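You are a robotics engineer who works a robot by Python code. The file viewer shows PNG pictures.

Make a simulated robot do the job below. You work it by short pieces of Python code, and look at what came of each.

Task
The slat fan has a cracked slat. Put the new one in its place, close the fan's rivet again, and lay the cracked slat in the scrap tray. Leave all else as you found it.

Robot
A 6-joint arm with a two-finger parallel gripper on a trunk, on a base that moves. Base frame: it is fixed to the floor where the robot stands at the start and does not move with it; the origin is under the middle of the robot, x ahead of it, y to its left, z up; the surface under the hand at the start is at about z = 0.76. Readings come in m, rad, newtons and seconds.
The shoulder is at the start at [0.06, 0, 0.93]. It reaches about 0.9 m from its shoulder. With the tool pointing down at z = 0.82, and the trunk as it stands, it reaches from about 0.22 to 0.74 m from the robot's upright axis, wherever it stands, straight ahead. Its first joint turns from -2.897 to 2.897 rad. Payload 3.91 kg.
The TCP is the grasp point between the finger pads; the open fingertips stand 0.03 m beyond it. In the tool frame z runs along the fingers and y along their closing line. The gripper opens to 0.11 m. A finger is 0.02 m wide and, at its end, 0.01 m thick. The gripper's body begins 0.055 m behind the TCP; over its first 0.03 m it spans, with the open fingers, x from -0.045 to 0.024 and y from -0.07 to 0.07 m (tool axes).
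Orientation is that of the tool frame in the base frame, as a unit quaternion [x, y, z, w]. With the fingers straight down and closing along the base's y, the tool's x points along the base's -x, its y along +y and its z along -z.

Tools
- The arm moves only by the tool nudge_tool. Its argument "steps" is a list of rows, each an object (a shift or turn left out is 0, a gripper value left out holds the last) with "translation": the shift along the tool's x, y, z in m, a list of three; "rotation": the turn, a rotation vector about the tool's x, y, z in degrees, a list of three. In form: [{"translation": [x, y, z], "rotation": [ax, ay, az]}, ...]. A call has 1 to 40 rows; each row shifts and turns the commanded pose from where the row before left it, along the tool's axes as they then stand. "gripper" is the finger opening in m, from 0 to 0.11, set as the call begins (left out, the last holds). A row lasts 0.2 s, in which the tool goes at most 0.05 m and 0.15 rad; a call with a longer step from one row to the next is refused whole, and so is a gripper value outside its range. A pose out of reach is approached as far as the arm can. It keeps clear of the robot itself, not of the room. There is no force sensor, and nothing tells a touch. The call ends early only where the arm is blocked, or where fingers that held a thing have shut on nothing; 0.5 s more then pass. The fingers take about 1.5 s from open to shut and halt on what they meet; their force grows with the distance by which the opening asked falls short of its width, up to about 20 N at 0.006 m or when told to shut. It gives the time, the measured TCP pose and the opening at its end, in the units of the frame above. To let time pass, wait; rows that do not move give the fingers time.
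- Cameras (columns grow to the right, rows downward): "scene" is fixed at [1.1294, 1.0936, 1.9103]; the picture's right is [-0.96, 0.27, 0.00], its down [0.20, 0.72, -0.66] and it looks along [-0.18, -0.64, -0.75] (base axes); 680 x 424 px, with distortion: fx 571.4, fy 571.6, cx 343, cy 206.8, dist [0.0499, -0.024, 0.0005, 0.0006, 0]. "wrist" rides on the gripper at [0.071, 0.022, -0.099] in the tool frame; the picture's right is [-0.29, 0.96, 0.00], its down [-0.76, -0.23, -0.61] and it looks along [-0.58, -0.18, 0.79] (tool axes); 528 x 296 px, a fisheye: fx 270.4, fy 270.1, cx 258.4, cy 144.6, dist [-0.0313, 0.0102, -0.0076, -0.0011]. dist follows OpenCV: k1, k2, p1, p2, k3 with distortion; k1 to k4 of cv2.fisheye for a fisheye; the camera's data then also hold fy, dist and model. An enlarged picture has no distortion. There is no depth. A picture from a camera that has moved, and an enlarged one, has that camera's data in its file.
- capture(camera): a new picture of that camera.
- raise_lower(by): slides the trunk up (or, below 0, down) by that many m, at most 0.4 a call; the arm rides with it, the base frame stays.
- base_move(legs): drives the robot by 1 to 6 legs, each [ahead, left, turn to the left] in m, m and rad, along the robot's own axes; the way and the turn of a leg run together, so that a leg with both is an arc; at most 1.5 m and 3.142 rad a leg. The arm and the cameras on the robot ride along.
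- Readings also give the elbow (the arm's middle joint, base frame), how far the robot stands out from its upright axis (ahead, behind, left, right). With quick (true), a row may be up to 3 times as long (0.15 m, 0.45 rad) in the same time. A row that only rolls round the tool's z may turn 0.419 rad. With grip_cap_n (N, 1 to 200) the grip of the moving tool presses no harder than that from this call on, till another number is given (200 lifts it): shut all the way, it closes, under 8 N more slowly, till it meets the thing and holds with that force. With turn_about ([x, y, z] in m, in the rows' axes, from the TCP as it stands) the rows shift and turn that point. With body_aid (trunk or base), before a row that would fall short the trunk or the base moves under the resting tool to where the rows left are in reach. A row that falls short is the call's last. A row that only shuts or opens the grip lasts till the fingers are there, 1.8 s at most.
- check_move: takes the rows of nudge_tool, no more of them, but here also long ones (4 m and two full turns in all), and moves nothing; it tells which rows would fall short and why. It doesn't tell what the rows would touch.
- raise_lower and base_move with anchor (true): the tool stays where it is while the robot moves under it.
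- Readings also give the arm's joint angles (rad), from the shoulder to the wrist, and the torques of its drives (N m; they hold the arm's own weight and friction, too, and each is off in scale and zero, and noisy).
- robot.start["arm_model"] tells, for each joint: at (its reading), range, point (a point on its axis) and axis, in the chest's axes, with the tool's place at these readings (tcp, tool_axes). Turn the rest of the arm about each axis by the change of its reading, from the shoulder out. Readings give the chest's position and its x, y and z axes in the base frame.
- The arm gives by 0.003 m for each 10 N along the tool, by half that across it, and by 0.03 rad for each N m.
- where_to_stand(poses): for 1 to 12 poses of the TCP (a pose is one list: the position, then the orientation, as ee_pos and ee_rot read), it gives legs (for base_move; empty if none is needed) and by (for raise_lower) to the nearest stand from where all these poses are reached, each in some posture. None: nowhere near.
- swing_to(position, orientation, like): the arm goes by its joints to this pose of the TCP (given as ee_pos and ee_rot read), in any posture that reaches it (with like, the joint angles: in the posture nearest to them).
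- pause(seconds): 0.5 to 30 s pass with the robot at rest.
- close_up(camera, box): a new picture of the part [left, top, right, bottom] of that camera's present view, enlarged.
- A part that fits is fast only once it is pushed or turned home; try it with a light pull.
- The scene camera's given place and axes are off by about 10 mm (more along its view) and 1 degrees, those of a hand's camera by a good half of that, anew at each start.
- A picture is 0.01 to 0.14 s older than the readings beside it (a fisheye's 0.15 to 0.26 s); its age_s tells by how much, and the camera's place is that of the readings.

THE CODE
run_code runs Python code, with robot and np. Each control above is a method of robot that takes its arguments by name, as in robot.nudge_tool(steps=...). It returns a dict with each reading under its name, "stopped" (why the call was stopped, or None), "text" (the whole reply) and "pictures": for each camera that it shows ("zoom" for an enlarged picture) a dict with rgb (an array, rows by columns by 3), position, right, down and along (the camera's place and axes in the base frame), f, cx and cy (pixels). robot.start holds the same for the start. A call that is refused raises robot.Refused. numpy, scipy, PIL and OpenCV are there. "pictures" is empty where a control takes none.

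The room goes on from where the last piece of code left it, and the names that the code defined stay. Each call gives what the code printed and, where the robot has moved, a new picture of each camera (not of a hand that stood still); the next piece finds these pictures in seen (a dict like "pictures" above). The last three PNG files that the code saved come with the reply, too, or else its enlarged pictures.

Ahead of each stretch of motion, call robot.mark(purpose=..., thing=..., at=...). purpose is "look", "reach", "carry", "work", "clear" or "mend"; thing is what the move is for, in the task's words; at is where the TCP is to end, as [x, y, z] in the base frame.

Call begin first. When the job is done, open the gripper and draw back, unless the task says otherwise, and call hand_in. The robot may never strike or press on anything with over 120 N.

Request:
begin()

```text
The code runs in /workdir/runs/start0.
time_s: 0.0
ee_pos: [0.4611, -0.0594, 0.9488]
ee_rot: [0.0, 1.0, 0.0, 0.0]
grip_width: 0.1099
joint angles: [0.148, 0.339, 0.0, 1.536, 0.0, 1.267, -0.148]
joint torques: [-0.71, -11.81, -0.21, -8.01, 0.13, 0.02, 0.04]
elbow: [0.1501, -0.0131, 1.2821]
trunk travel left (down, up): [-0.37, 0.22]
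robot x, y, heading: [-0.0022, 0.0014, -0.006]
stands out: [0.506, 0.296, 0.296, 0.296]
chest position: [0.0006, -0.0002, 0.9295]
chest axes: [[1.0, 0.0, -0.0005], [0.0, 1.0, -0.0003], [0.0005, 0.0003, 1.0]]
at 0 s; pictures: scene, wrist
```

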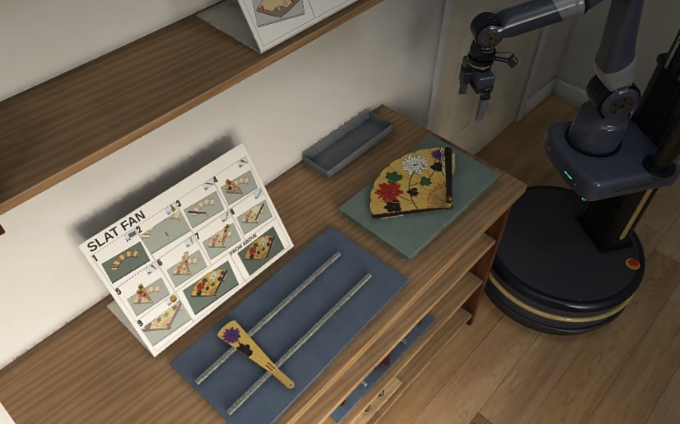

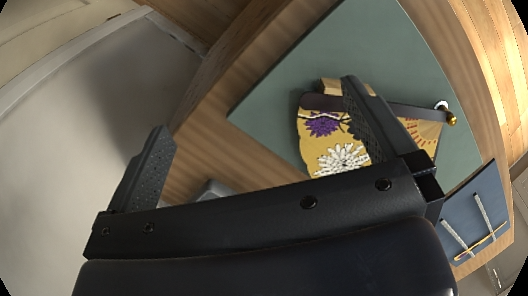

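```python
from PIL import Image
def save(r,name,key='zoom'):
    Image.fromarray(r['pictures'][key]['rgb']).save(name)
r1=robot.close_up(camera='scene',box=[70,135,300,365]); save(r1,'a.png')
r2=robot.close_up(camera='scene',box=[355,130,475,230]); save(r2,'b.png')
r3=robot.close_up(camera='scene',box=[195,305,315,400]); save(r3,'c.png')
print(r1['text']); print({k:v for k,v in r1['pictures']['zoom'].items() if k!='rgb'}, r1['pictures']['zoom']['rgb'].shape)
print(robot.start['arm_model'])
```

```text
1.85 times; it has an f, cx and cy of its own
{'position': array([1.1294, 1.0936, 1.9103]), 'right': array([-0.964,  0.266,  0.   ]), 'down': array([ 0.1987,  0.7201, -0.6648]), 'along': array([-0.1768, -0.6408, -0.7471]), 'f': 1055.8, 'cx': 629.3, 'cy': 132.4, 'age_s': 0.016} (423, 680, 3)
{'at': [0.14818, 0.33929, 0.0, 1.53537, 0.0, 1.26693, -0.14818], 'range': [[-2.86234, 2.86234], [-1.46608, 2.05949], [0.0, 0.0], [0.03491, 2.6529], [-2.86234, 2.86234], [-2.00713, 2.00713], [-3.00197, 3.00197]], 'point': [[0.0596, -0.0003, -0.1654], [0.0595, -0.0003, 0.0002], [0.0954, -0.0057, 0.1032], [0.1512, -0.0141, 0.3535], [0.2438, -0.0279, 0.2927], [0.4595, -0.0601, 0.2244], [0.4595, -0.0601, 0.1544]], 'axis': [[0.0005, 0.0003, -1.0], [0.1477, 0.989, 0.0004], [0.0, 0.0, 0.0], [0.1477, 0.989, 0.0004], [0.9438, -0.1408, -0.2989], [0.1477, 0.989, 0.0003], [0.0005, 0.0003, -1.0]], 'slides': [False, False, False, False, False, False, False], 'tcp': [0.4595, -0.0601, 0.0194], 'tool_axes': [[-1.0, 0.0, -0.0005], [0.0, 1.0, 0.0003], [0.0005, 0.0003, -1.0]]}
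at 0 s; pictures: a.png, b.png, c.png
```

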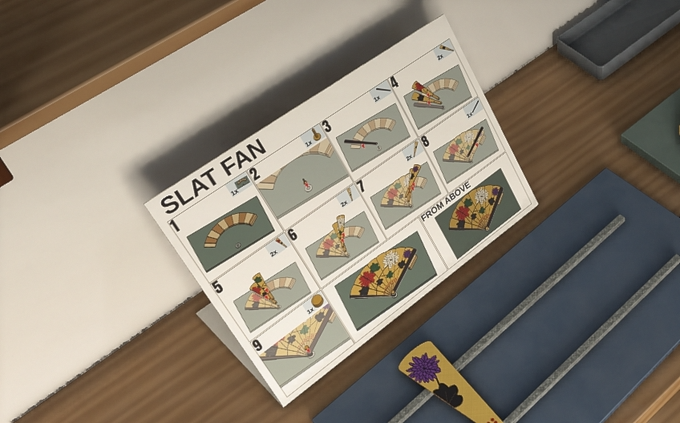

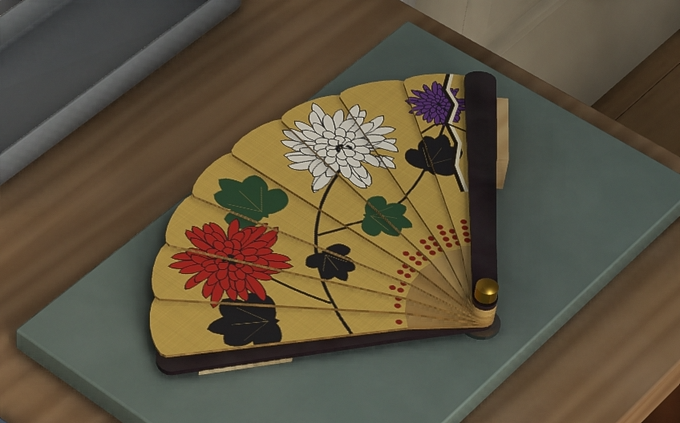

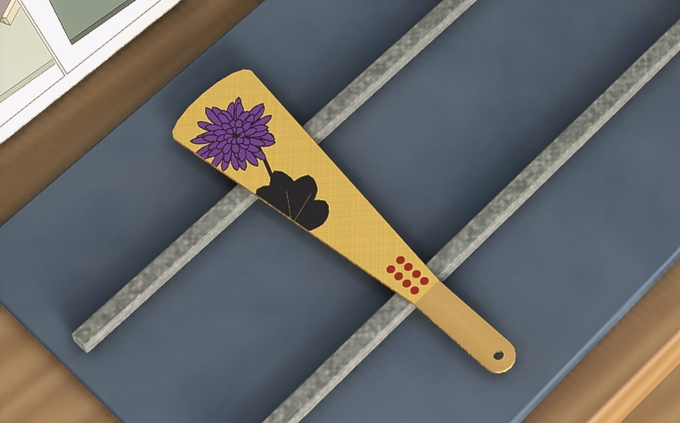

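```python
r1=robot.close_up(camera='scene',box=[92,205,192,290]); save(r1,'a.png')
r2=robot.close_up(camera='scene',box=[175,155,280,240]); save(r2,'b.png')
r3=robot.close_up(camera='scene',box=[125,265,225,345]); save(r3,'c.png')
```

```text
at 0 s; pictures: a.png, b.png, c.png
```

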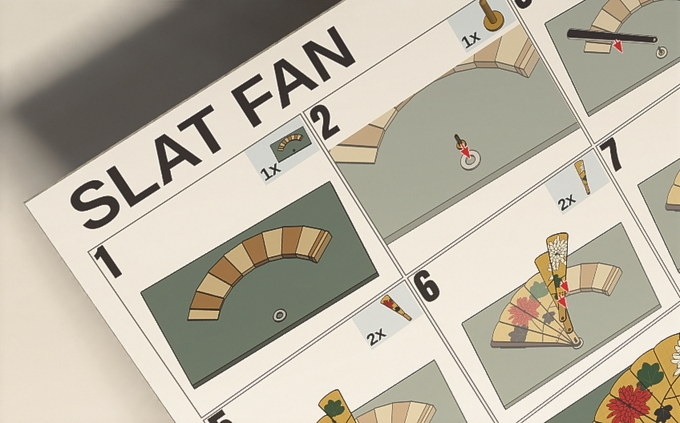

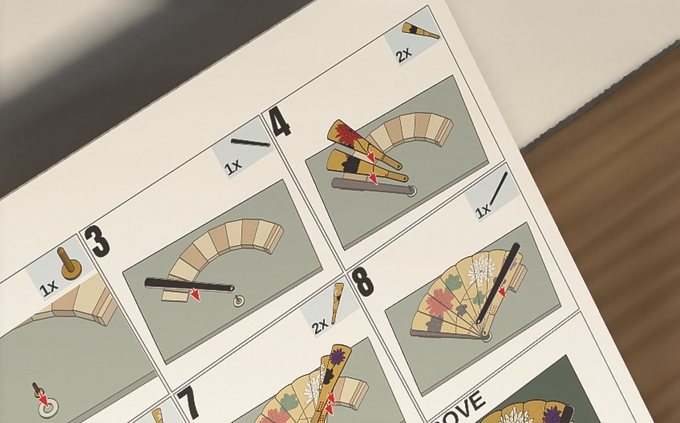

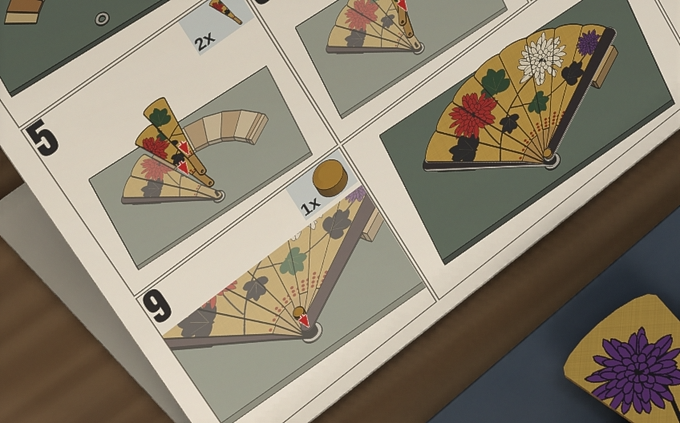

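```python
r1=robot.close_up(camera='scene',box=[220,215,300,280]); save(r1,'a.png')
r2=robot.close_up(camera='wrist',box=[280,60,480,185]); save(r2,'b.png')
r3=robot.close_up(camera='scene',box=[225,0,335,60]); save(r3,'c.png')
print({k:v for k,v in r2['pictures']['zoom'].items() if k!='rgb'})
print({k:v for k,v in robot.start['pictures']['wrist'].items() if k!='rgb'})
print({k:v for k,v in robot.start['pictures']['scene'].items() if k!='rgb'})
print(robot.start.keys())
```

```text
{'position': array([ 0.3897, -0.0374,  1.0473]), 'right': array([ 2.902e-01,  9.570e-01, -3.000e-04]), 'down': array([ 0.7605, -0.2304,  0.607 ]), 'along': array([ 0.5809, -0.1765, -0.7946]), 'f': 483.7, 'cx': -39.1, 'cy': 322.7, 'age_s': 0.225}
{'position': array([ 0.3897, -0.0374,  1.0473]), 'right': array([ 2.902e-01,  9.570e-01, -3.000e-04]), 'down': array([ 0.7605, -0.2304,  0.607 ]), 'along': array([ 0.5809, -0.1765, -0.7946]), 'f': 270.4, 'cx': 258.4, 'cy': 144.6, 'fy': 270.1, 'dist': array([-0.0313,  0.0102, -0.0076, -0.0011]), 'model': 'fisheye', 'age_s': 0.225}
{'position': array([1.1294, 1.0936, 1.9103]), 'right': array([-0.964,  0.266,  0.   ]), 'down': array([ 0.1987,  0.7201, -0.6648]), 'along': array([-0.1768, -0.6408, -0.7471]), 'f': 571.4, 'cx': 343.0, 'cy': 206.8, 'fy': 571.6, 'dist': array([ 0.0499, -0.024 ,  0.0005,  0.0006,  0.    ]), 'model': 'radial', 'age_s': 0.016}
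dict_keys(['stopped', 'text', 'time_s', 'ee_pos', 'ee_rot', 'grip_width', 'joint angles', 'joint torques', 'elbow', 'trunk travel left (down, up)', 'robot x, y, heading', 'stands out', 'chest position', 'chest axes', 'pictures', 'arm_model'])
at 0 s; pictures: a.png, b.png, c.png
```

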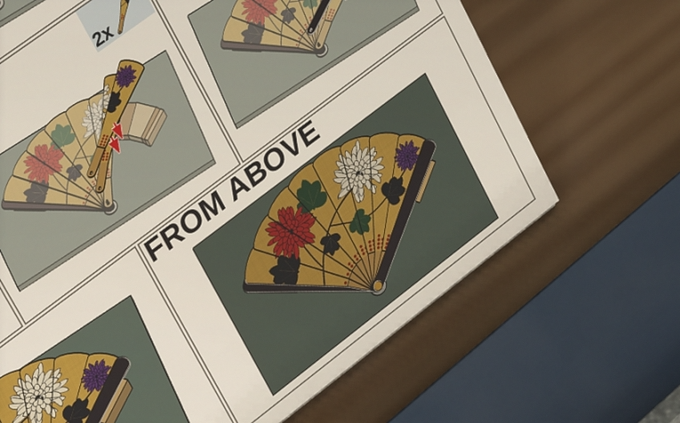

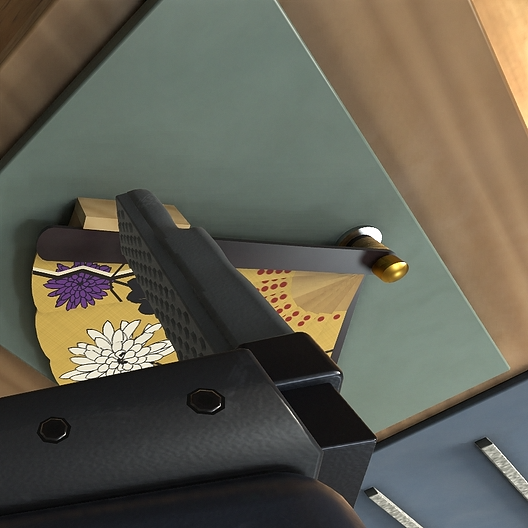

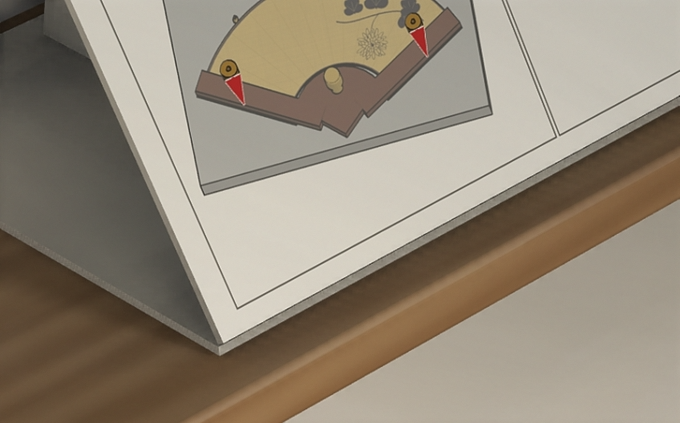

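```python
import cv2
from scipy.spatial.transform import Rotation as Rot
np.set_printoptions(precision=4,suppress=True,linewidth=160)
def Kof(p): return np.array([[p['f'],0,p['cx']],[0,p.get('fy',p['f']),p['cy']],[0,0,1.]])
def Rof(p): return np.array([p['right'],p['down'],p['along']]).T
def ray(p,u,v):
    pt=np.array([[[u,v]]],float)
    m=p.get('model')
    if m=='fisheye': x=cv2.fisheye.undistortPoints(pt,Kof(p),np.array(p['dist']))[0,0]
    elif m=='radial': x=cv2.undistortPoints(pt,Kof(p),np.array(p['dist']))[0,0]
    else: x=np.array([(u-p['cx'])/p['f'],(v-p['cy'])/p.get('fy',p['f'])])
    d=Rof(p)@np.array([x[0],x[1],1]); return np.array(p['position']),d/np.linalg.norm(d)
def onz(p,u,v,z):
    o,d=ray(p,u,v); return o+d*(z-o[2])/d[2]
def proj(p,P):
    P=np.atleast_2d(np.array(P,float)); C=(P-p['position'])@Rof(p)
    x=C[:,0]/C[:,2]; y=C[:,1]/C[:,2]; m=p.get('model')
    if m=='fisheye':
        r=np.hypot(C[:,0],C[:,1]); th=np.arctan2(r,C[:,2]); k=p['dist']
        td=th*(1+k[0]*th**2+k[1]*th**4+k[2]*th**6+k[3]*th**8); x=C[:,0]/np.maximum(r,1e-12)*td; y=C[:,1]/np.maximum(r,1e-12)*td
    elif m=='radial':
        k=p['dist']; r2=x*x+y*y; s=1+k[0]*r2+k[1]*r2*r2+k[4]*r2**3
        x,y=x*s+2*k[2]*x*y+k[3]*(r2+2*x*x), y*s+k[2]*(r2+2*y*y)+2*k[3]*x*y
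    return np.c_[x*p['f']+p['cx'],y*p.get('fy',p['f'])+p['cy']]
def tri(rays):
    A=np.zeros((3,3));b=np.zeros(3)
    for o,d in rays:
        M=np.eye(3)-np.outer(d,d);A+=M;b+=M@o
    P=np.linalg.solve(A,b)
    return P,[float(np.linalg.norm(np.cross(P-o,d))) for o,d in rays]
def ortho(p,z,x0,x1,y0,y1,res,name=None,grid=0.05):
    xs=np.arange(x0,x1,res); ys=np.arange(y1,y0,-res)
    X,Y=np.meshgrid(xs,ys); uv=proj(p,np.c_[X.ravel(),Y.ravel(),np.full(X.size,z)]).astype(np.float32)
    im=cv2.remap(p['rgb'],uv[:,0].reshape(X.shape),uv[:,1].reshape(X.shape),cv2.INTER_CUBIC)
    if grid:
        ov=im.copy()
        for g in np.arange(np.ceil(x0/grid)*grid,x1,grid):
            c=int(round((g-x0)/res)); cv2.line(ov,(c,0),(c,im.shape[0]),(0,255,255),1); cv2.putText(im,'%.3g'%g,(c+2,12),0,0.38,(255,255,255),1);cv2.putText(ov,'%.3g'%g,(c+2,12),0,0.38,(255,255,255),1)
        for g in np.arange(np.ceil(y0/grid)*grid,y1,grid):
            c=int(round((y1-g)/res)); cv2.line(ov,(0,c),(im.shape[1],c),(0,255,255),1); cv2.putText(im,'%.3g'%round(g,5),(2,c-2),0,0.38,(255,255,255),1);cv2.putText(ov,'%.3g'%round(g,5),(2,c-2),0,0.38,(255,255,255),1)
        im=cv2.addWeighted(im,0.75,ov,0.25,0)
    if name: Image.fromarray(im).save(name)
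    return im
S0=robot.start['pictures']['scene'];W0=robot.start['pictures']['wrist']
Wz0=r2['pictures']['zoom']
Sfan=robot.close_up(camera='scene',box=[355,130,475,230])['pictures']['zoom']
Snew=robot.close_up(camera='scene',box=[195,305,315,400])['pictures']['zoom']
ortho(S0,0.76,0.2,1.4,-0.35,0.85,0.00125,'a.png',0.1)
print('cap',tri([ray(Sfan,486.5,288),ray(Wz0,395,272)]))
print('mat corner top',tri([ray(Sfan,408,22),ray(W0,227,117)]))
print('guard end',tri([ray(Sfan,480,72),ray(Wz0,37,243)]))
print('washer',tri([ray(Sfan,483,326),ray(Wz0,361,240)]))
```

```text
cap (array([0.5974, 0.1744, 0.7988]), [0.014292987503787904, 0.014292987503787833])
mat corner top (array([ 0.5311, -0.1109,  0.7684]), [0.014506331267006652, 0.014506331267006537])
guard end (array([ 0.5191, -0.0229,  0.793 ]), [0.015895268423385265, 0.015895268423385404])
washer (array([0.5953, 0.1763, 0.7641]), [0.014036027086325358, 0.014036027086325453])
at 0 s; pictures: a.png
```

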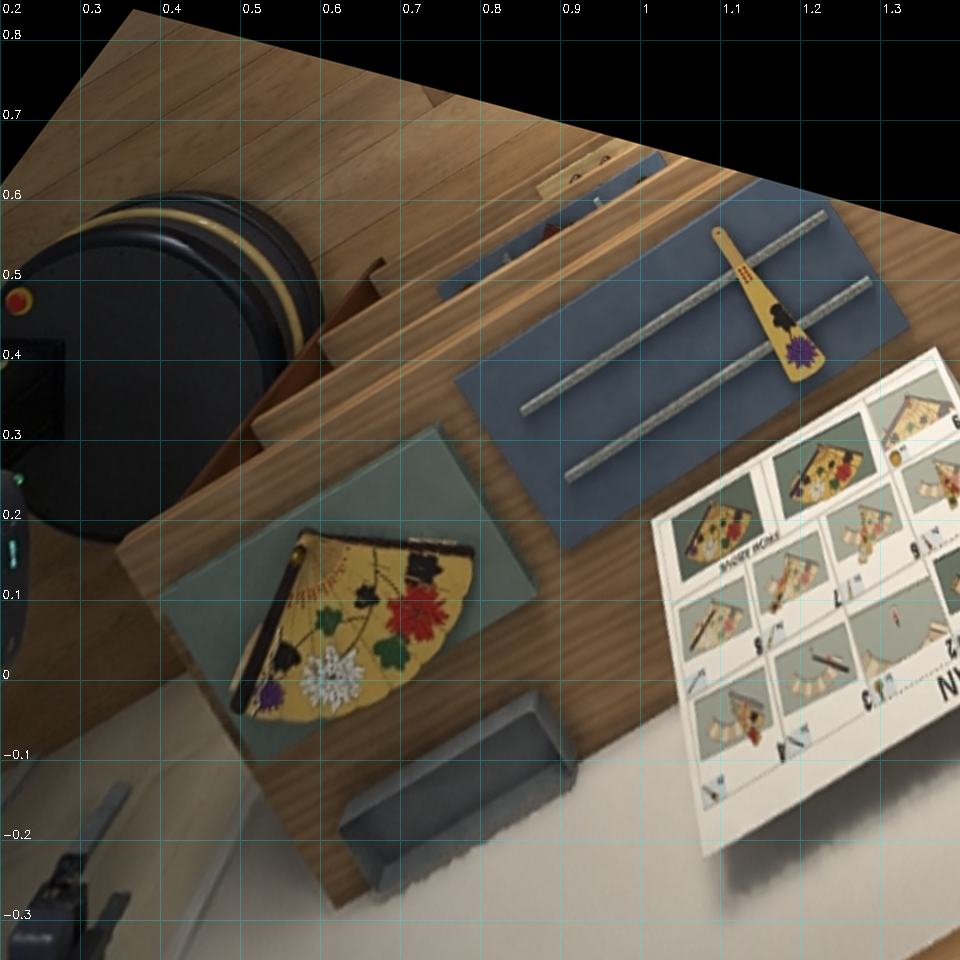

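```python
def cu(cam,box,name=None):
    p=robot.close_up(camera=cam,box=[float(b) for b in box])['pictures']['zoom']
    if name: Image.fromarray(p['rgb']).save(name)
    return p
Sgrip=cu('scene',[425,45,550,125],'a.png')
Sbase=cu('scene',[440,170,680,350],'b.png')
Stray=cu('scene',[290,100,410,185],'c.png')
tcp=np.array(robot.start['ee_pos'])
print(proj(Sgrip,[tcp+[0,0.06,-0.03],tcp+[0,-0.06,-0.03]]))
for p in (Sgrip,Sbase,Stray,Sfan,Snew): print(p['f'],p['cx'],p['cy'])
```

```text
[[265.6285 347.19  ]
 [174.1799 210.8954]]
3031.8 -421.7 854.1
1350.2 -140.9 86.7
2853.0 305.1 532.1
2422.4 35.7 325.0
2567.7 733.6 -439.3
at 0 s; pictures: a.png, b.png, c.png
```

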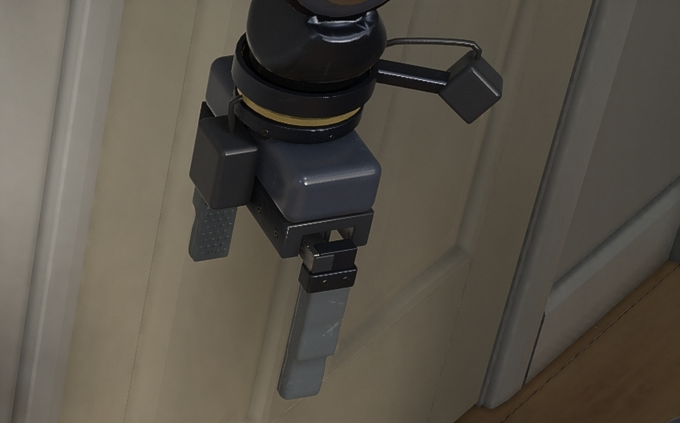

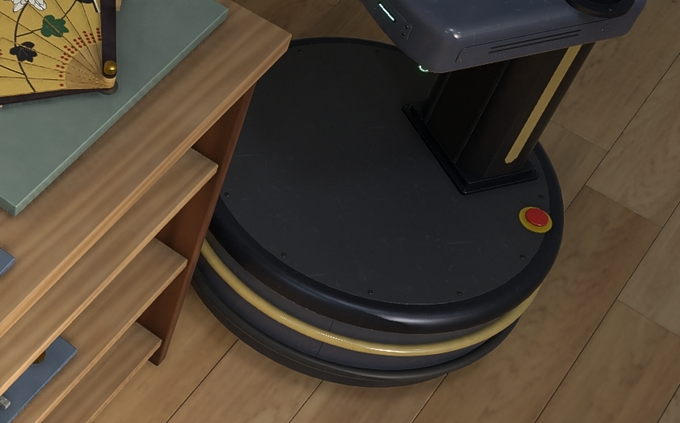

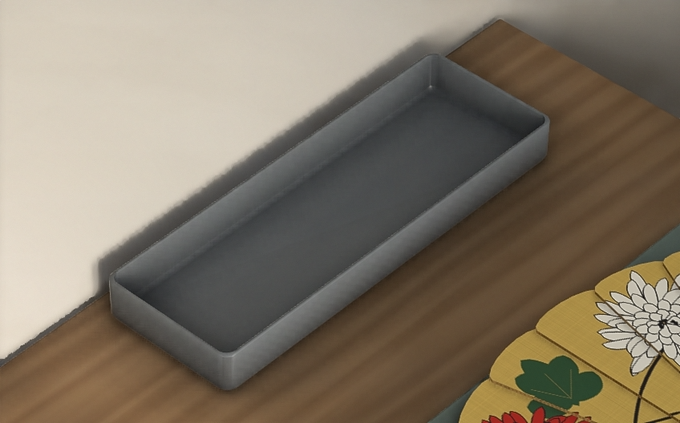

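```python
W0a=cu('wrist',[420,150,528,280],'a.png')
W0b=cu('wrist',[285,65,405,185],'b.png')
W0c=cu('wrist',[110,100,240,220],'c.png')
W0d=cu('wrist',[400,80,480,150])
for p in (W0a,W0b,W0c,W0d): print(p['f'],p['cx'],p['cy'],p['rgb'].shape)
# reference pictures of the untouched room
REF={}
for n,b in dict(fanL=[360,150,440,225],fanR=[405,135,480,220],mat=[335,125,505,262],rails=[165,225,410,424],sheet=[70,135,300,365]).items(): REF[n]=cu('scene',b)
```

```text
248.8 -5.9 -5.9 (528, 528, 3)
989.5 -97.9 350.0 (528, 528, 3)
923.3 590.6 200.6 (528, 528, 3)
942.1 -549.7 408.3 (528, 528, 3)
at 0 s; pictures: a.png, b.png, c.png
```

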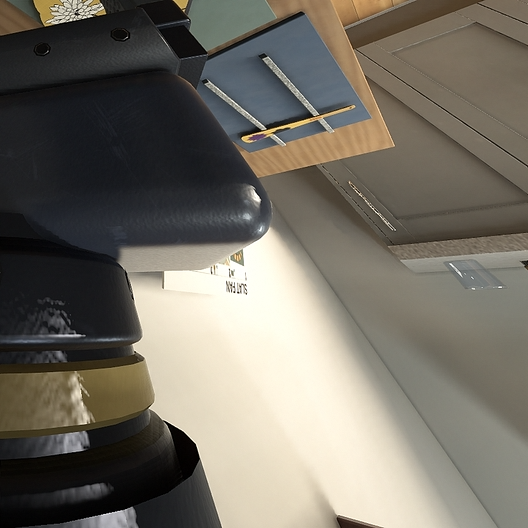

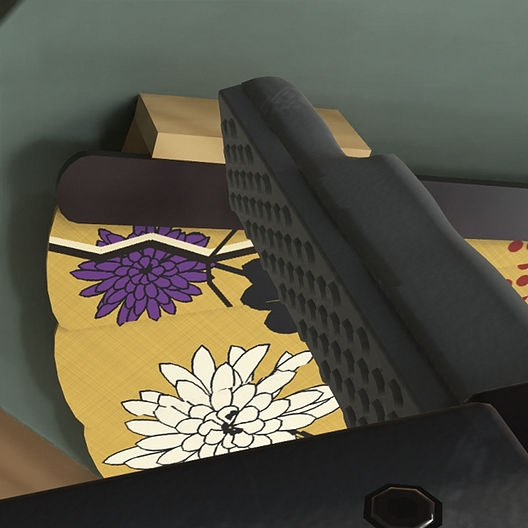

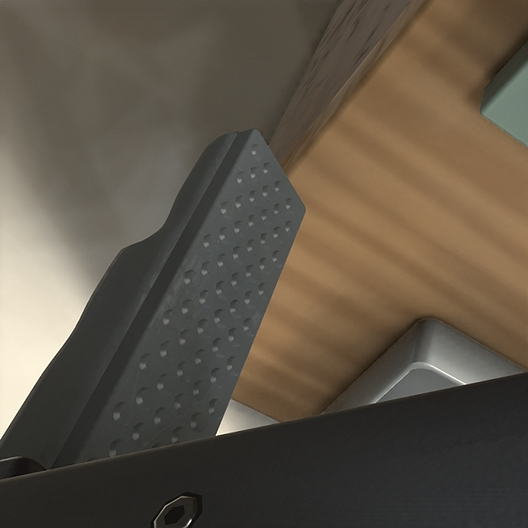

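```python
from scipy.optimize import least_squares
CAL={'s':np.zeros(6),'w':np.zeros(6)}
def kind(p): return 's' if abs(p['position'][2]-1.9103)<0.05 else 'w'
def cor(p,c=None):
    if p.get('cor'): return p
    c=CAL[kind(p)] if c is None else c
    U,_,Vt=np.linalg.svd(Rof(p)); R0=U@Vt
    R=R0@Rot.from_rotvec(c[:3]).as_matrix()
    q=dict(p); q['position']=np.array(p['position'])+R0@c[3:]; q['right'],q['down'],q['along']=R.T; q['cor']=True
    return q
def Tof(r): return np.array(r['ee_pos']),Rot.from_quat(r['ee_rot']).as_matrix()
def tw(r,x): p,R=Tof(r); return p+R@np.array(x)
st=robot.start
obs={'cap':[(Sfan,486.5,288),(Wz0,395,272)],
 'matc':[(Sfan,408,22),(W0c,481,112)],
 'white':[(Sfan,342,147),(W0b,232,423)],
 'railA':[(S0,369,274.5),(W0a,264,58)],'railB':[(S0,338,253.5),(W0a,207,84)],
 'bluec':[(S0,407,279),(W0a,304,12)],
 'newhole':[(Snew,498.5,355.5),(W0a,351,106.5)],
 'matc2':[(Sbase,15,208),(Wz0,511,371)],
}
known=[(Sgrip,299,392,tw(st,[0,0.06,0.03])),(Sgrip,208,258,tw(st,[0,-0.056,0.03])),
 (W0b,218,92,tw(st,[0.009,0.055,0.03])),(W0b,230,208,tw(st,[-0.009,0.055,0.03])),
 (W0c,256,129,tw(st,[0.009,-0.055,0.03])),(W0c,306,208,tw(st,[-0.009,-0.055,0.03]))]
names=list(obs)
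def res(x):
    c={'s':x[:6],'w':x[6:12]}; P=x[12:].reshape(-1,3); r=[]
    for n,Q in zip(names,P):
        for p,u,v in obs[n]: r+=list((proj(cor(p,c[kind(p)]),Q)[0]-[u,v])/(1.0 if p['f']<600 else 2.0))
    for p,u,v,Q in known: r+=list((proj(cor(p,c[kind(p)]),Q)[0]-[u,v])/4)
    r+=list(x[:3]/0.012)+list(x[3:6]/0.01)+list(x[6:9]/0.007)+list(x[9:12]/0.004)
    r.append((P[1,2]-P[7,2])/0.001); r.append((P[3,2]-P[4,2])/0.001); r.append((P[6,2]-P[3,2]-0.003)/0.002); r.append((P[5,2]-0.764)/0.01)
    return np.array(r)
x0=np.r_[np.zeros(12),np.concatenate([tri([ray(*o) for o in obs[n]])[0] for n in names])]
s=least_squares(res,x0); CAL['s']=s.x[:6];CAL['w']=s.x[6:12]
print(s.cost,CAL); print(res(s.x).round(1))
for n,Q in zip(names,s.x[12:].reshape(-1,3)): print(n,Q)
ortho(cor(S0),0.76,0.2,1.4,-0.35,0.85,0.00125,'a.png',0.1);
```

```text
12.058308467003169 {'s': array([ 0.0086, -0.0075, -0.0136, -0.0008, -0.0045,  0.0004]), 'w': array([-0.0005, -0.0004, -0.003 ,  0.0038, -0.001 , -0.0113])}
[-0.4 -0.2  0.1 -0.2 -0.   0.  -0.  -0.   0.3  0.3 -0.1  0.2 -0.4 -0.4  0.2 -0.2 -0.5 -0.2  0.1 -0.6  1.5  0.7 -0.4  0.9  0.2  0.1 -0.2  0.5 -0.6 -0.4  0.1
 -0.2 -0.5 -0.2  0.5 -0.   0.4  0.8  0.3 -2.  -0.   0.9 -0.6  0.4  0.7 -0.6 -1.1 -0.1 -0.5  0.  -0.1 -0.1 -0.4  0.9 -0.3 -2.8  0.  -0.2 -0.1  0. ]
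cap [0.5968 0.1669 0.814 ]
matc [ 0.5372 -0.1188  0.7791]
white [0.6344 0.0113 0.7991]
railA [0.8613 0.3216 0.7741]
railB [0.919  0.2415 0.7743]
bluec [0.7699 0.3549 0.7644]
newhole [1.0985 0.5518 0.7769]
matc2 [0.7531 0.3025 0.779 ]
at 0 s; pictures: a.png
```

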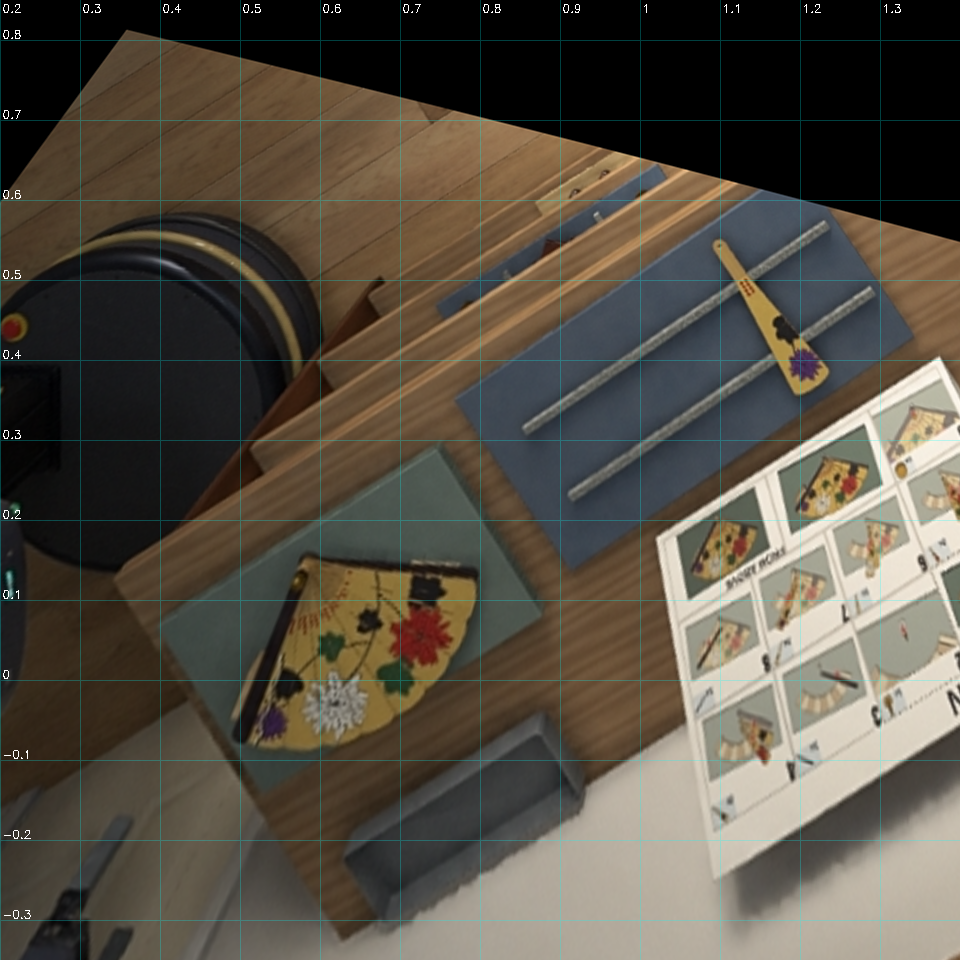

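```python
c0=onz(cor(Sbase),291,35,0.76); c1=onz(cor(Sbase),0,350,0.76); c2=onz(cor(Stray),499,19,0.76); c3=onz(cor(Stray),0,364,0.76); c4=onz(cor(S0),0,370,0.76)
print(c0,c1,c2,c3,c4)
for a,b in ((c0,c1),(c2,c3),(c2,c4),(c2,c0)): print(np.degrees(np.arctan2(*(b-a)[1::-1])))
th=np.radians(32.5); U=np.array([np.cos(th),np.sin(th),0]); V=np.array([-np.sin(th),np.cos(th),0]); Z=np.array([0,0,1.])
uv=lambda P: np.array([P@U,P@V,P[2]])
for n,P in dict(c0=c0,c1=c1,c2=c2,c3=c3,c4=c4).items(): print(n,uv(P))
print('foot',uv(onz(cor(Sbase),157,365,0)))
print('table far corner',uv(onz(cor(W0a),395,146,0.76)))
print('kitchen foot',uv(onz(cor(W0a),350,25,0.0)),uv(onz(cor(W0a),410,0,0.0)))
for q in ((433,53),(551,119),(229,357),(108,274)): print('tray rim',onz(cor(Stray),*q,0.795),uv(onz(cor(Stray),*q,0.795)))
for q in ((549,160),(229,393),(109,315)): print('tray foot',uv(onz(cor(Stray),*q,0.76)))
vw=uv(c2)[1]-0.01
for q in ((0,101),(100,54),(190,11)):
    o,d=ray(cor(S0),*q); P=o+d*(vw-o@V)/(d@V); print('shelf back',uv(P))
for q in ((0,200),(200,92),(370,0)): print('shelf front',uv(onz(cor(S0),*q,P[2])))
for n,Q in zip(names,s.x[12:].reshape(-1,3)): print(n,uv(Q))
print('sheet',uv(onz(cor(S0),295,249,0.76)),uv(onz(cor(S0),154,356,0.76)))
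print('guard tip',onz(cor(Sfan),480,72,0.805),'pivot',onz(cor(Sfan),485,298,0.805))
print('new',onz(cor(Snew),498.5,355.5,0.777),onz(cor(Snew),205,97,0.777))
Image.fromarray(cv2.resize(W0['rgb'],None,fx=2,fy=2,interpolation=cv2.INTER_CUBIC)).save('a.png')
Image.fromarray(cv2.resize(S0['rgb'],None,fx=2,fy=2,interpolation=cv2.INTER_CUBIC)).save('b.png')
Spiv=cu('scene',[425,180,475,215],'c.png')
print(Spiv['f'])
```

```text
[0.342 0.128 0.76 ] [0.8167 0.4515 0.76  ] [ 0.6273 -0.3246  0.76  ] [ 1.0003 -0.0894  0.76  ] [1.6889 0.3524 0.76  ]
34.27203519206862
32.22599303035665
32.525687762866475
122.22738555388433
c0 [ 0.3572 -0.0758  0.76  ]
c1 [ 0.9314 -0.058   0.76  ]
c2 [ 0.3546 -0.6108  0.76  ]
c3 [ 0.7956 -0.6129  0.76  ]
c4 [ 1.6138 -0.6102  0.76  ]
foot [ 0.3803 -0.0998  0.    ]
table far corner [ 1.6434 -0.078   0.76  ]
kitchen foot [2.5614 0.3485 0.    ] [2.5598 0.5961 0.    ]
tray rim [ 0.6925 -0.2591  0.795 ] [ 0.4448 -0.5906  0.795 ]
tray rim [ 0.6408 -0.18    0.795 ] [ 0.4437 -0.4961  0.795 ]
tray rim [ 0.8791 -0.0274  0.795 ] [ 0.7267 -0.4954  0.795 ]
tray rim [ 0.9306 -0.111   0.795 ] [ 0.7252 -0.5936  0.795 ]
tray foot [ 0.4407 -0.4972  0.76  ]
tray foot [ 0.7224 -0.5004  0.76  ]
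tray foot [ 0.724  -0.5963  0.76  ]
shelf back [ 1.3585 -0.6208  1.3225]
shelf back [ 1.1748 -0.6208  1.3256]
shelf back [ 0.975  -0.6208  1.3295]
shelf front [ 1.4618 -0.3976  1.3295]
shelf front [ 1.1238 -0.3969  1.3295]
shelf front [ 0.6977 -0.392   1.3295]
cap [ 0.593  -0.1799  0.814 ]
matc [ 0.3892 -0.3888  0.7791]
white [ 0.5411 -0.3313  0.7991]
railA [ 0.8992 -0.1916  0.7741]
railB [ 0.9049 -0.2901  0.7743]
bluec [ 0.84   -0.1143  0.7644]
newhole [ 1.2229 -0.1248  0.7769]
matc2 [ 0.7977 -0.1495  0.779 ]
sheet [ 0.9609 -0.3863  0.76  ] [ 1.3752 -0.3979  0.76  ]
guard tip [ 0.5213 -0.0302  0.805 ] pivot [0.5961 0.1675 0.805 ]
new [1.0986 0.5518 0.777 ] [1.2149 0.3807 0.777 ]
6915.5
at 0 s; pictures: a.png, b.png, c.png
```

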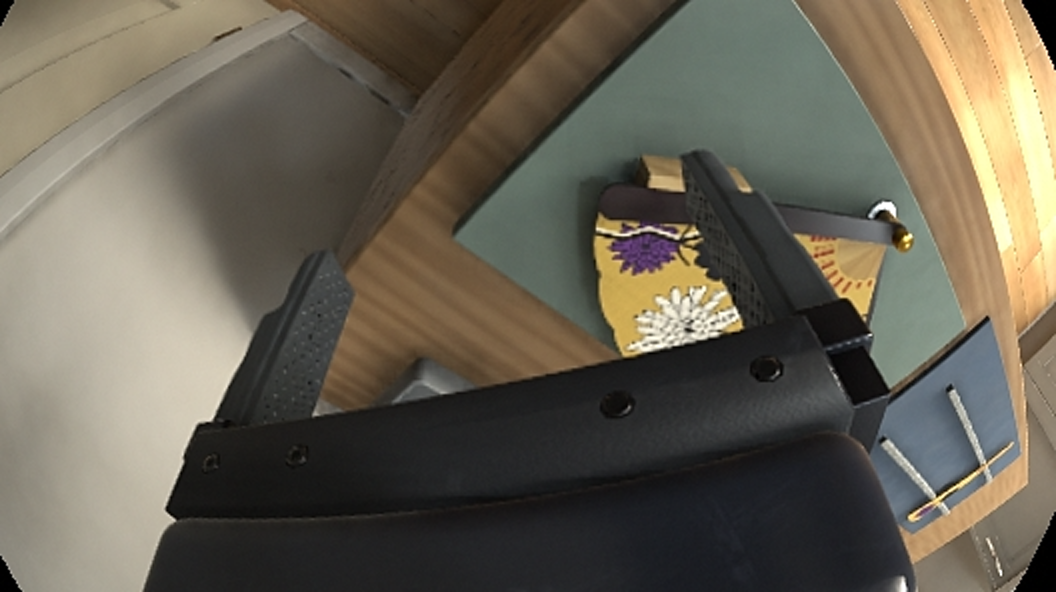

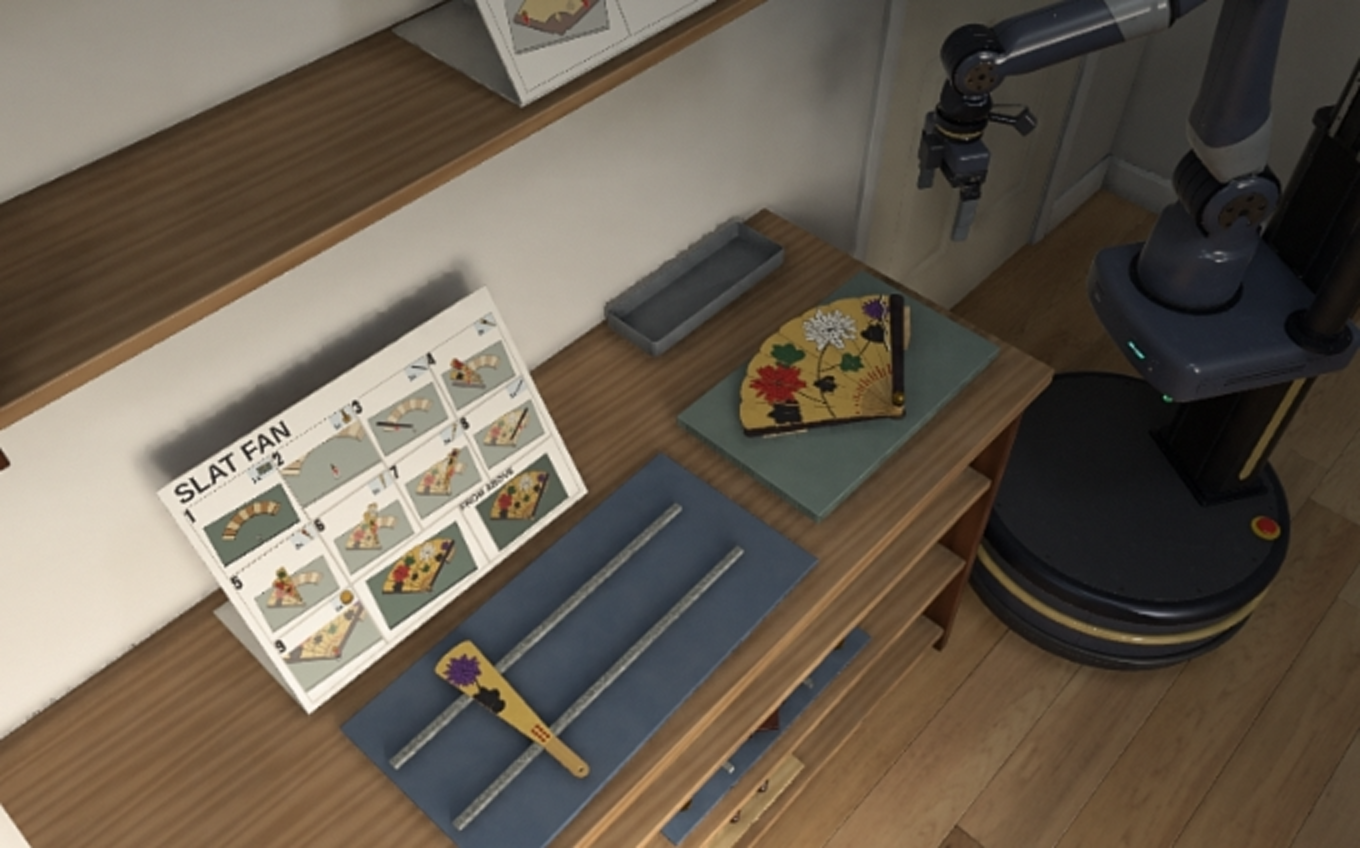

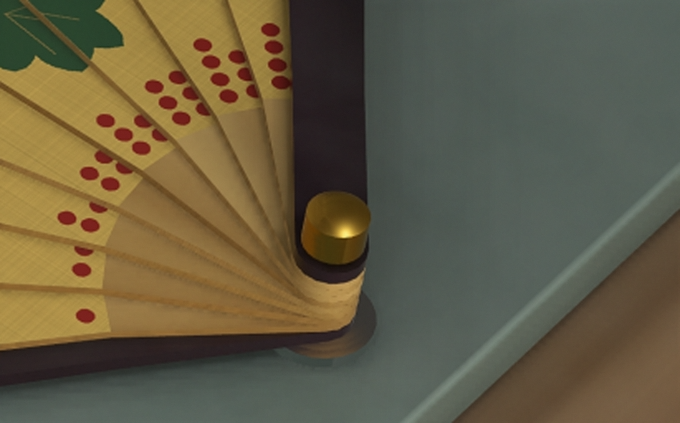

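```python
def W(u,v,z=0): return u*U+v*V+z*Z
def Rtool(yaw_deg,lean=0):
    # tool x points along yaw (base, deg); z down; lean = turn about tool x
    a=np.radians(yaw_deg); x=np.array([np.cos(a),np.sin(a),0]); z=np.array([0,0,-1.]); y=np.cross(z,x)
    return np.c_[x,y,z]@Rot.from_rotvec([np.radians(lean),0,0]).as_matrix()
def row(p0,R0,p1,R1):
    return {'translation':[float(a) for a in R0.T@(p1-p0)],'rotation':[float(a) for a in np.degrees(Rot.from_matrix(R0.T@R1).as_rotvec())]}
stand=W(0.71,0.245); hd=np.radians(-57.5); Rb=Rot.from_rotvec([0,0,hd]).as_matrix()
p0,R0=Tof(st)
print(Rtool(32.5,-15)[:,2],-V)
for n,P,R in [('cap',W(0.593,-0.18,0.84),Rtool(70)),('new',W(1.224,-0.165,0.80),Rtool(124)),('tray15',W(0.64,-0.535,0.80),Rtool(32.5,-15)),('tray15up',W(0.64,-0.535,0.87),Rtool(32.5,-15)),('tray12',W(0.64,-0.535,0.80),Rtool(32.5,-12)),('tray9',W(0.64,-0.535,0.80),Rtool(32.5,-9))]:
    r=robot.check_move(steps=[row(p0,R0,Rb.T@(P-stand),Rb.T@R)]); print(n,r['text'])
im=ortho(cor(S0),0.0,-0.6,1.3,-0.5,1.4,0.0025,None,0.2)
for P in (W(0,0),W(0.15,0.18),W(0.36,0.27),stand):
    cv2.circle(im,(int((P[0]+0.6)/0.0025),int((1.4-P[1])/0.0025)),int(0.296/0.0025),(255,0,0),1)
Image.fromarray(im).save('a.png')
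im=ortho(cor(W0),0.0,-0.6,1.9,-0.5,2.0,0.004,'b.png',0.2)
```

```text
[ 0.1391 -0.2183 -0.9659] [ 0.5373 -0.8434 -0.    ]
cap every row is in reach
new every row is in reach
tray15 every row is in reach
tray15up every row is in reach
tray12 every row is in reach
tray9 every row is in reach
at 0 s; pictures: scene, wrist, a.png, b.png
```

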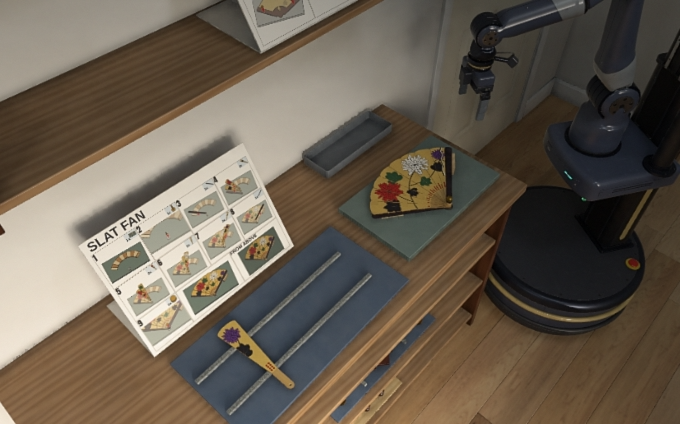

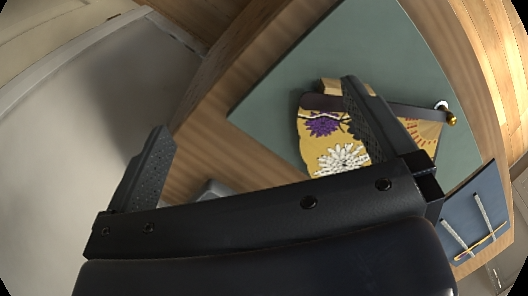

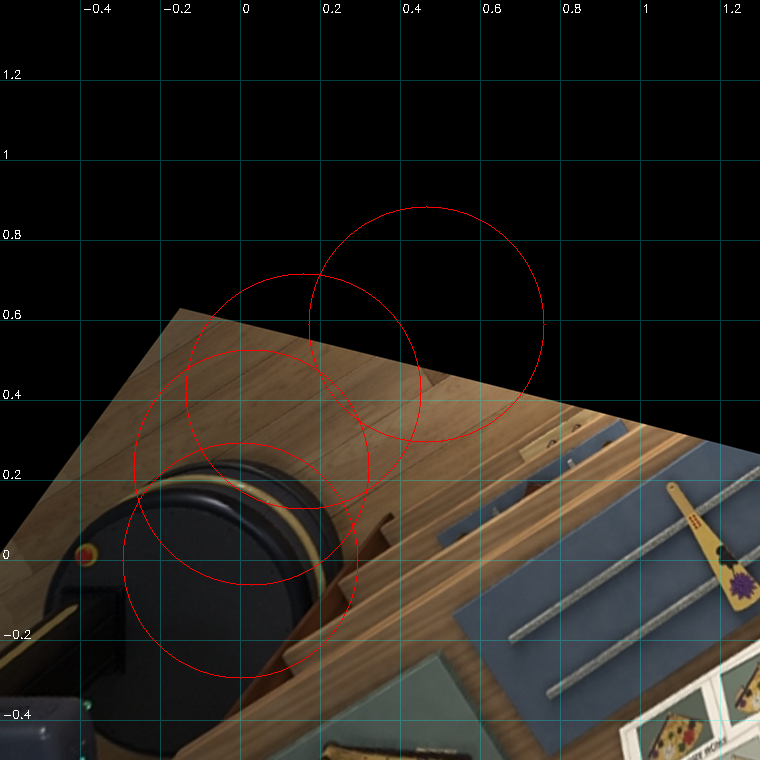

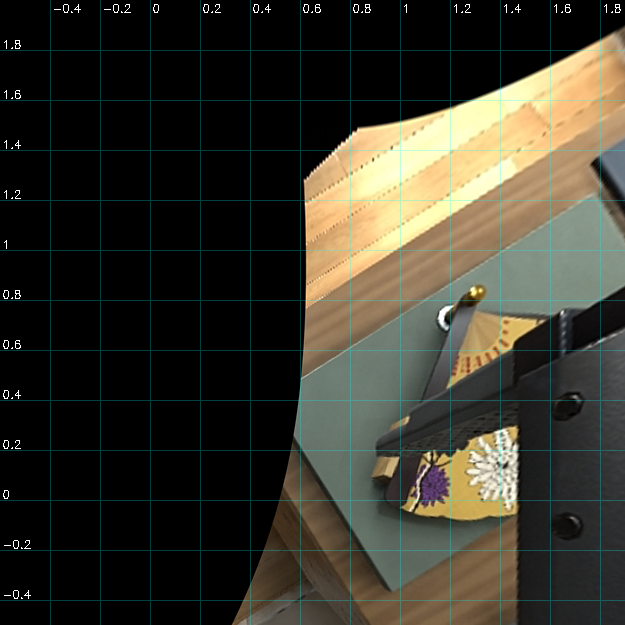

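```python
def leg(p0,h0,p1,h1):
    d=Rot.from_rotvec([0,0,-h0]).apply(p1-p0)[:2]; t=h1-h0
    if abs(t)>1e-6:
        Vm=np.array([[np.sin(t),-(1-np.cos(t))],[1-np.cos(t),np.sin(t)]])/t; d=np.linalg.solve(Vm,d)
    return [float(d[0]),float(d[1]),float(t)]
stand=W(0.71,0.25); mid=W(0.36,0.265)
legs=[leg(np.zeros(3),0,mid,hd),leg(mid,hd,stand,hd)]; print(legs)
robot.mark(purpose='reach',thing="the fan's rivet cap",at=[float(a) for a in stand+Rb@p0])
last=robot.base_move(legs=legs); print(last['text'])
```

```text
[[-0.061734869648792684, 0.4622383893782956, -1.0035643198967394], [0.015000000000000091, 0.35, 0.0]]
time_s: 4.7
ee_pos: [0.6687, 0.1724, 0.948]
ee_rot: [0.48, 0.877, 0.0, -0.002]
grip_width: 0.1099
joint angles: [0.148, 0.34, 0.0, 1.534, -0.002, 1.267, -0.148]
joint torques: [-0.34, -11.36, -0.24, -8.08, 0.1, 0.02, -0.01]
elbow: [0.5394, 0.4551, 1.283]
trunk travel left (down, up): [-0.37, 0.22]
robot x, y, heading: [0.4691, 0.5924, -1.004]
stands out: [0.506, 0.296, 0.296, 0.296]
chest position: [0.4708, 0.5921, 0.9302]
chest axes: [[0.5385, -0.8426, -0.0007], [0.8426, 0.5385, -0.0018], [0.0018, 0.0004, 1.0]]
at 5 s; pictures: scene, wrist
```

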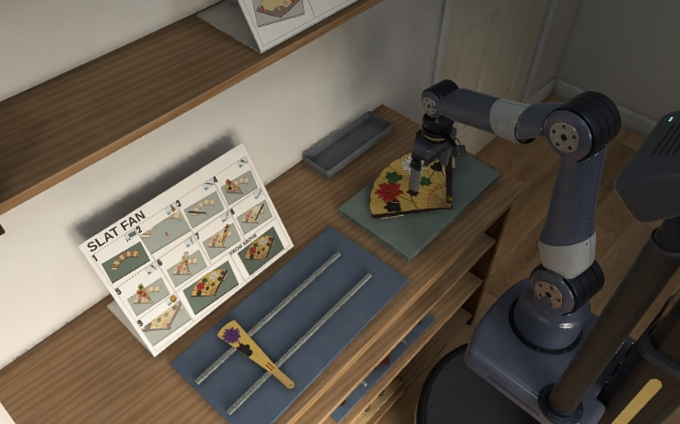

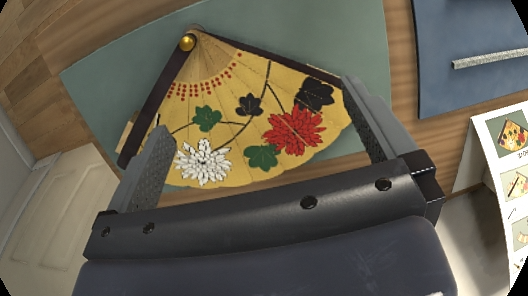

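```python
st1=last; W1=robot.capture(camera='wrist')['pictures']['wrist']
W1a=cu('wrist',[150,15,245,110],'a.png')
W1b=cu('wrist',[105,20,285,200],'b.png')
W1c=cu('wrist',[220,50,370,200])
W1d=cu('wrist',[400,20,528,150])
S1g=cu('scene',[385,120,490,205],'c.png')
print(last['ee_pos'],last['ee_rot'],{k:v for k,v in W1a.items() if k!='rgb'})
print(proj(cor(S1g),[tw(st1,[0,0.06,0.03]),tw(st1,[0,-0.056,0.03])]))
print(proj(cor(W1a),[0.5968,0.1669,0.814]))
```

```text
[0.6687, 0.1724, 0.948] [0.48, 0.877, 0.0, -0.002] {'position': array([0.6491, 0.2448, 1.0475]), 'right': array([ 0.9628,  0.2702, -0.0028]), 'down': array([ 0.2163, -0.7643,  0.6075]), 'along': array([ 0.1619, -0.5855, -0.7943]), 'f': 1218.4, 'cx': 580.1, 'cy': 685.0, 'age_s': 0.206}
[[222.5167 343.2754]
 [364.676  221.9917]]
[[193.9848 201.0231]]
at 5 s; pictures: a.png, b.png, c.png
```

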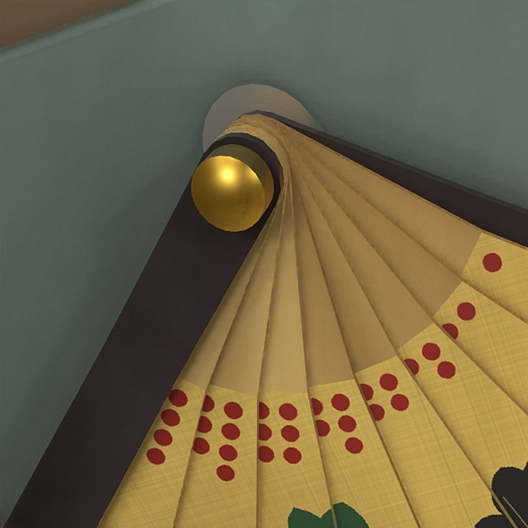

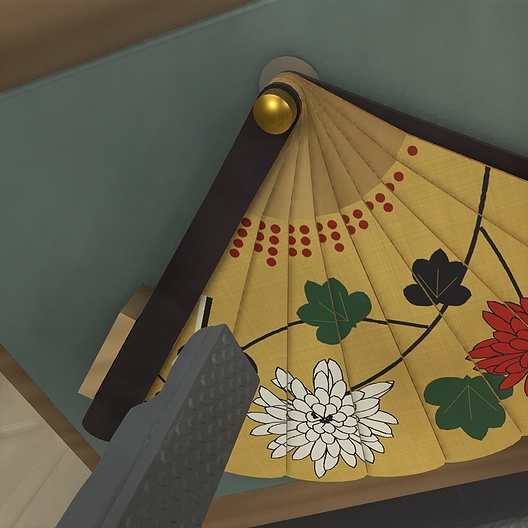

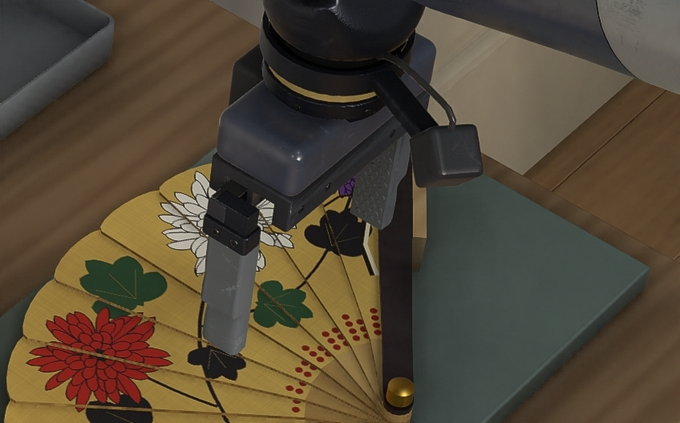

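```python
from scipy import ndimage as ndi
def dots(p,amin=12):
    im=p['rgb'].astype(float); R,G,B=im[...,0],im[...,1],im[...,2]
    m=(G<0.55*R)&(R>55)&(B<0.6*R)
    lab,n=ndi.label(m); out=[]
    for i,sl in enumerate(ndi.find_objects(lab)):
        mm=lab[sl]==i+1; a=mm.sum()
        if a<amin or sl[0].start==0 or sl[1].start==0 or sl[0].stop==m.shape[0] or sl[1].stop==m.shape[1]: continue
        ys,xs=np.nonzero(mm); out.append((xs.mean()+sl[1].start,ys.mean()+sl[0].start,a))
    return out
def showdots(p,name,k=1.5):
    im=cv2.resize(p['rgb'],None,fx=k,fy=k,interpolation=cv2.INTER_CUBIC); d=dots(p)
    for i,(u,v,a) in enumerate(d): cv2.putText(im,str(i),(int(u*k)-6,int(v*k)+4),0,0.4,(255,255,255),1)
    Image.fromarray(im).save(name); return d
dS=showdots(Spiv,'a.png'); d1=showdots(W1a,'b.png'); d0=showdots(W0d,'c.png')
```

```text
at 5 s; pictures: a.png, b.png, c.png
```

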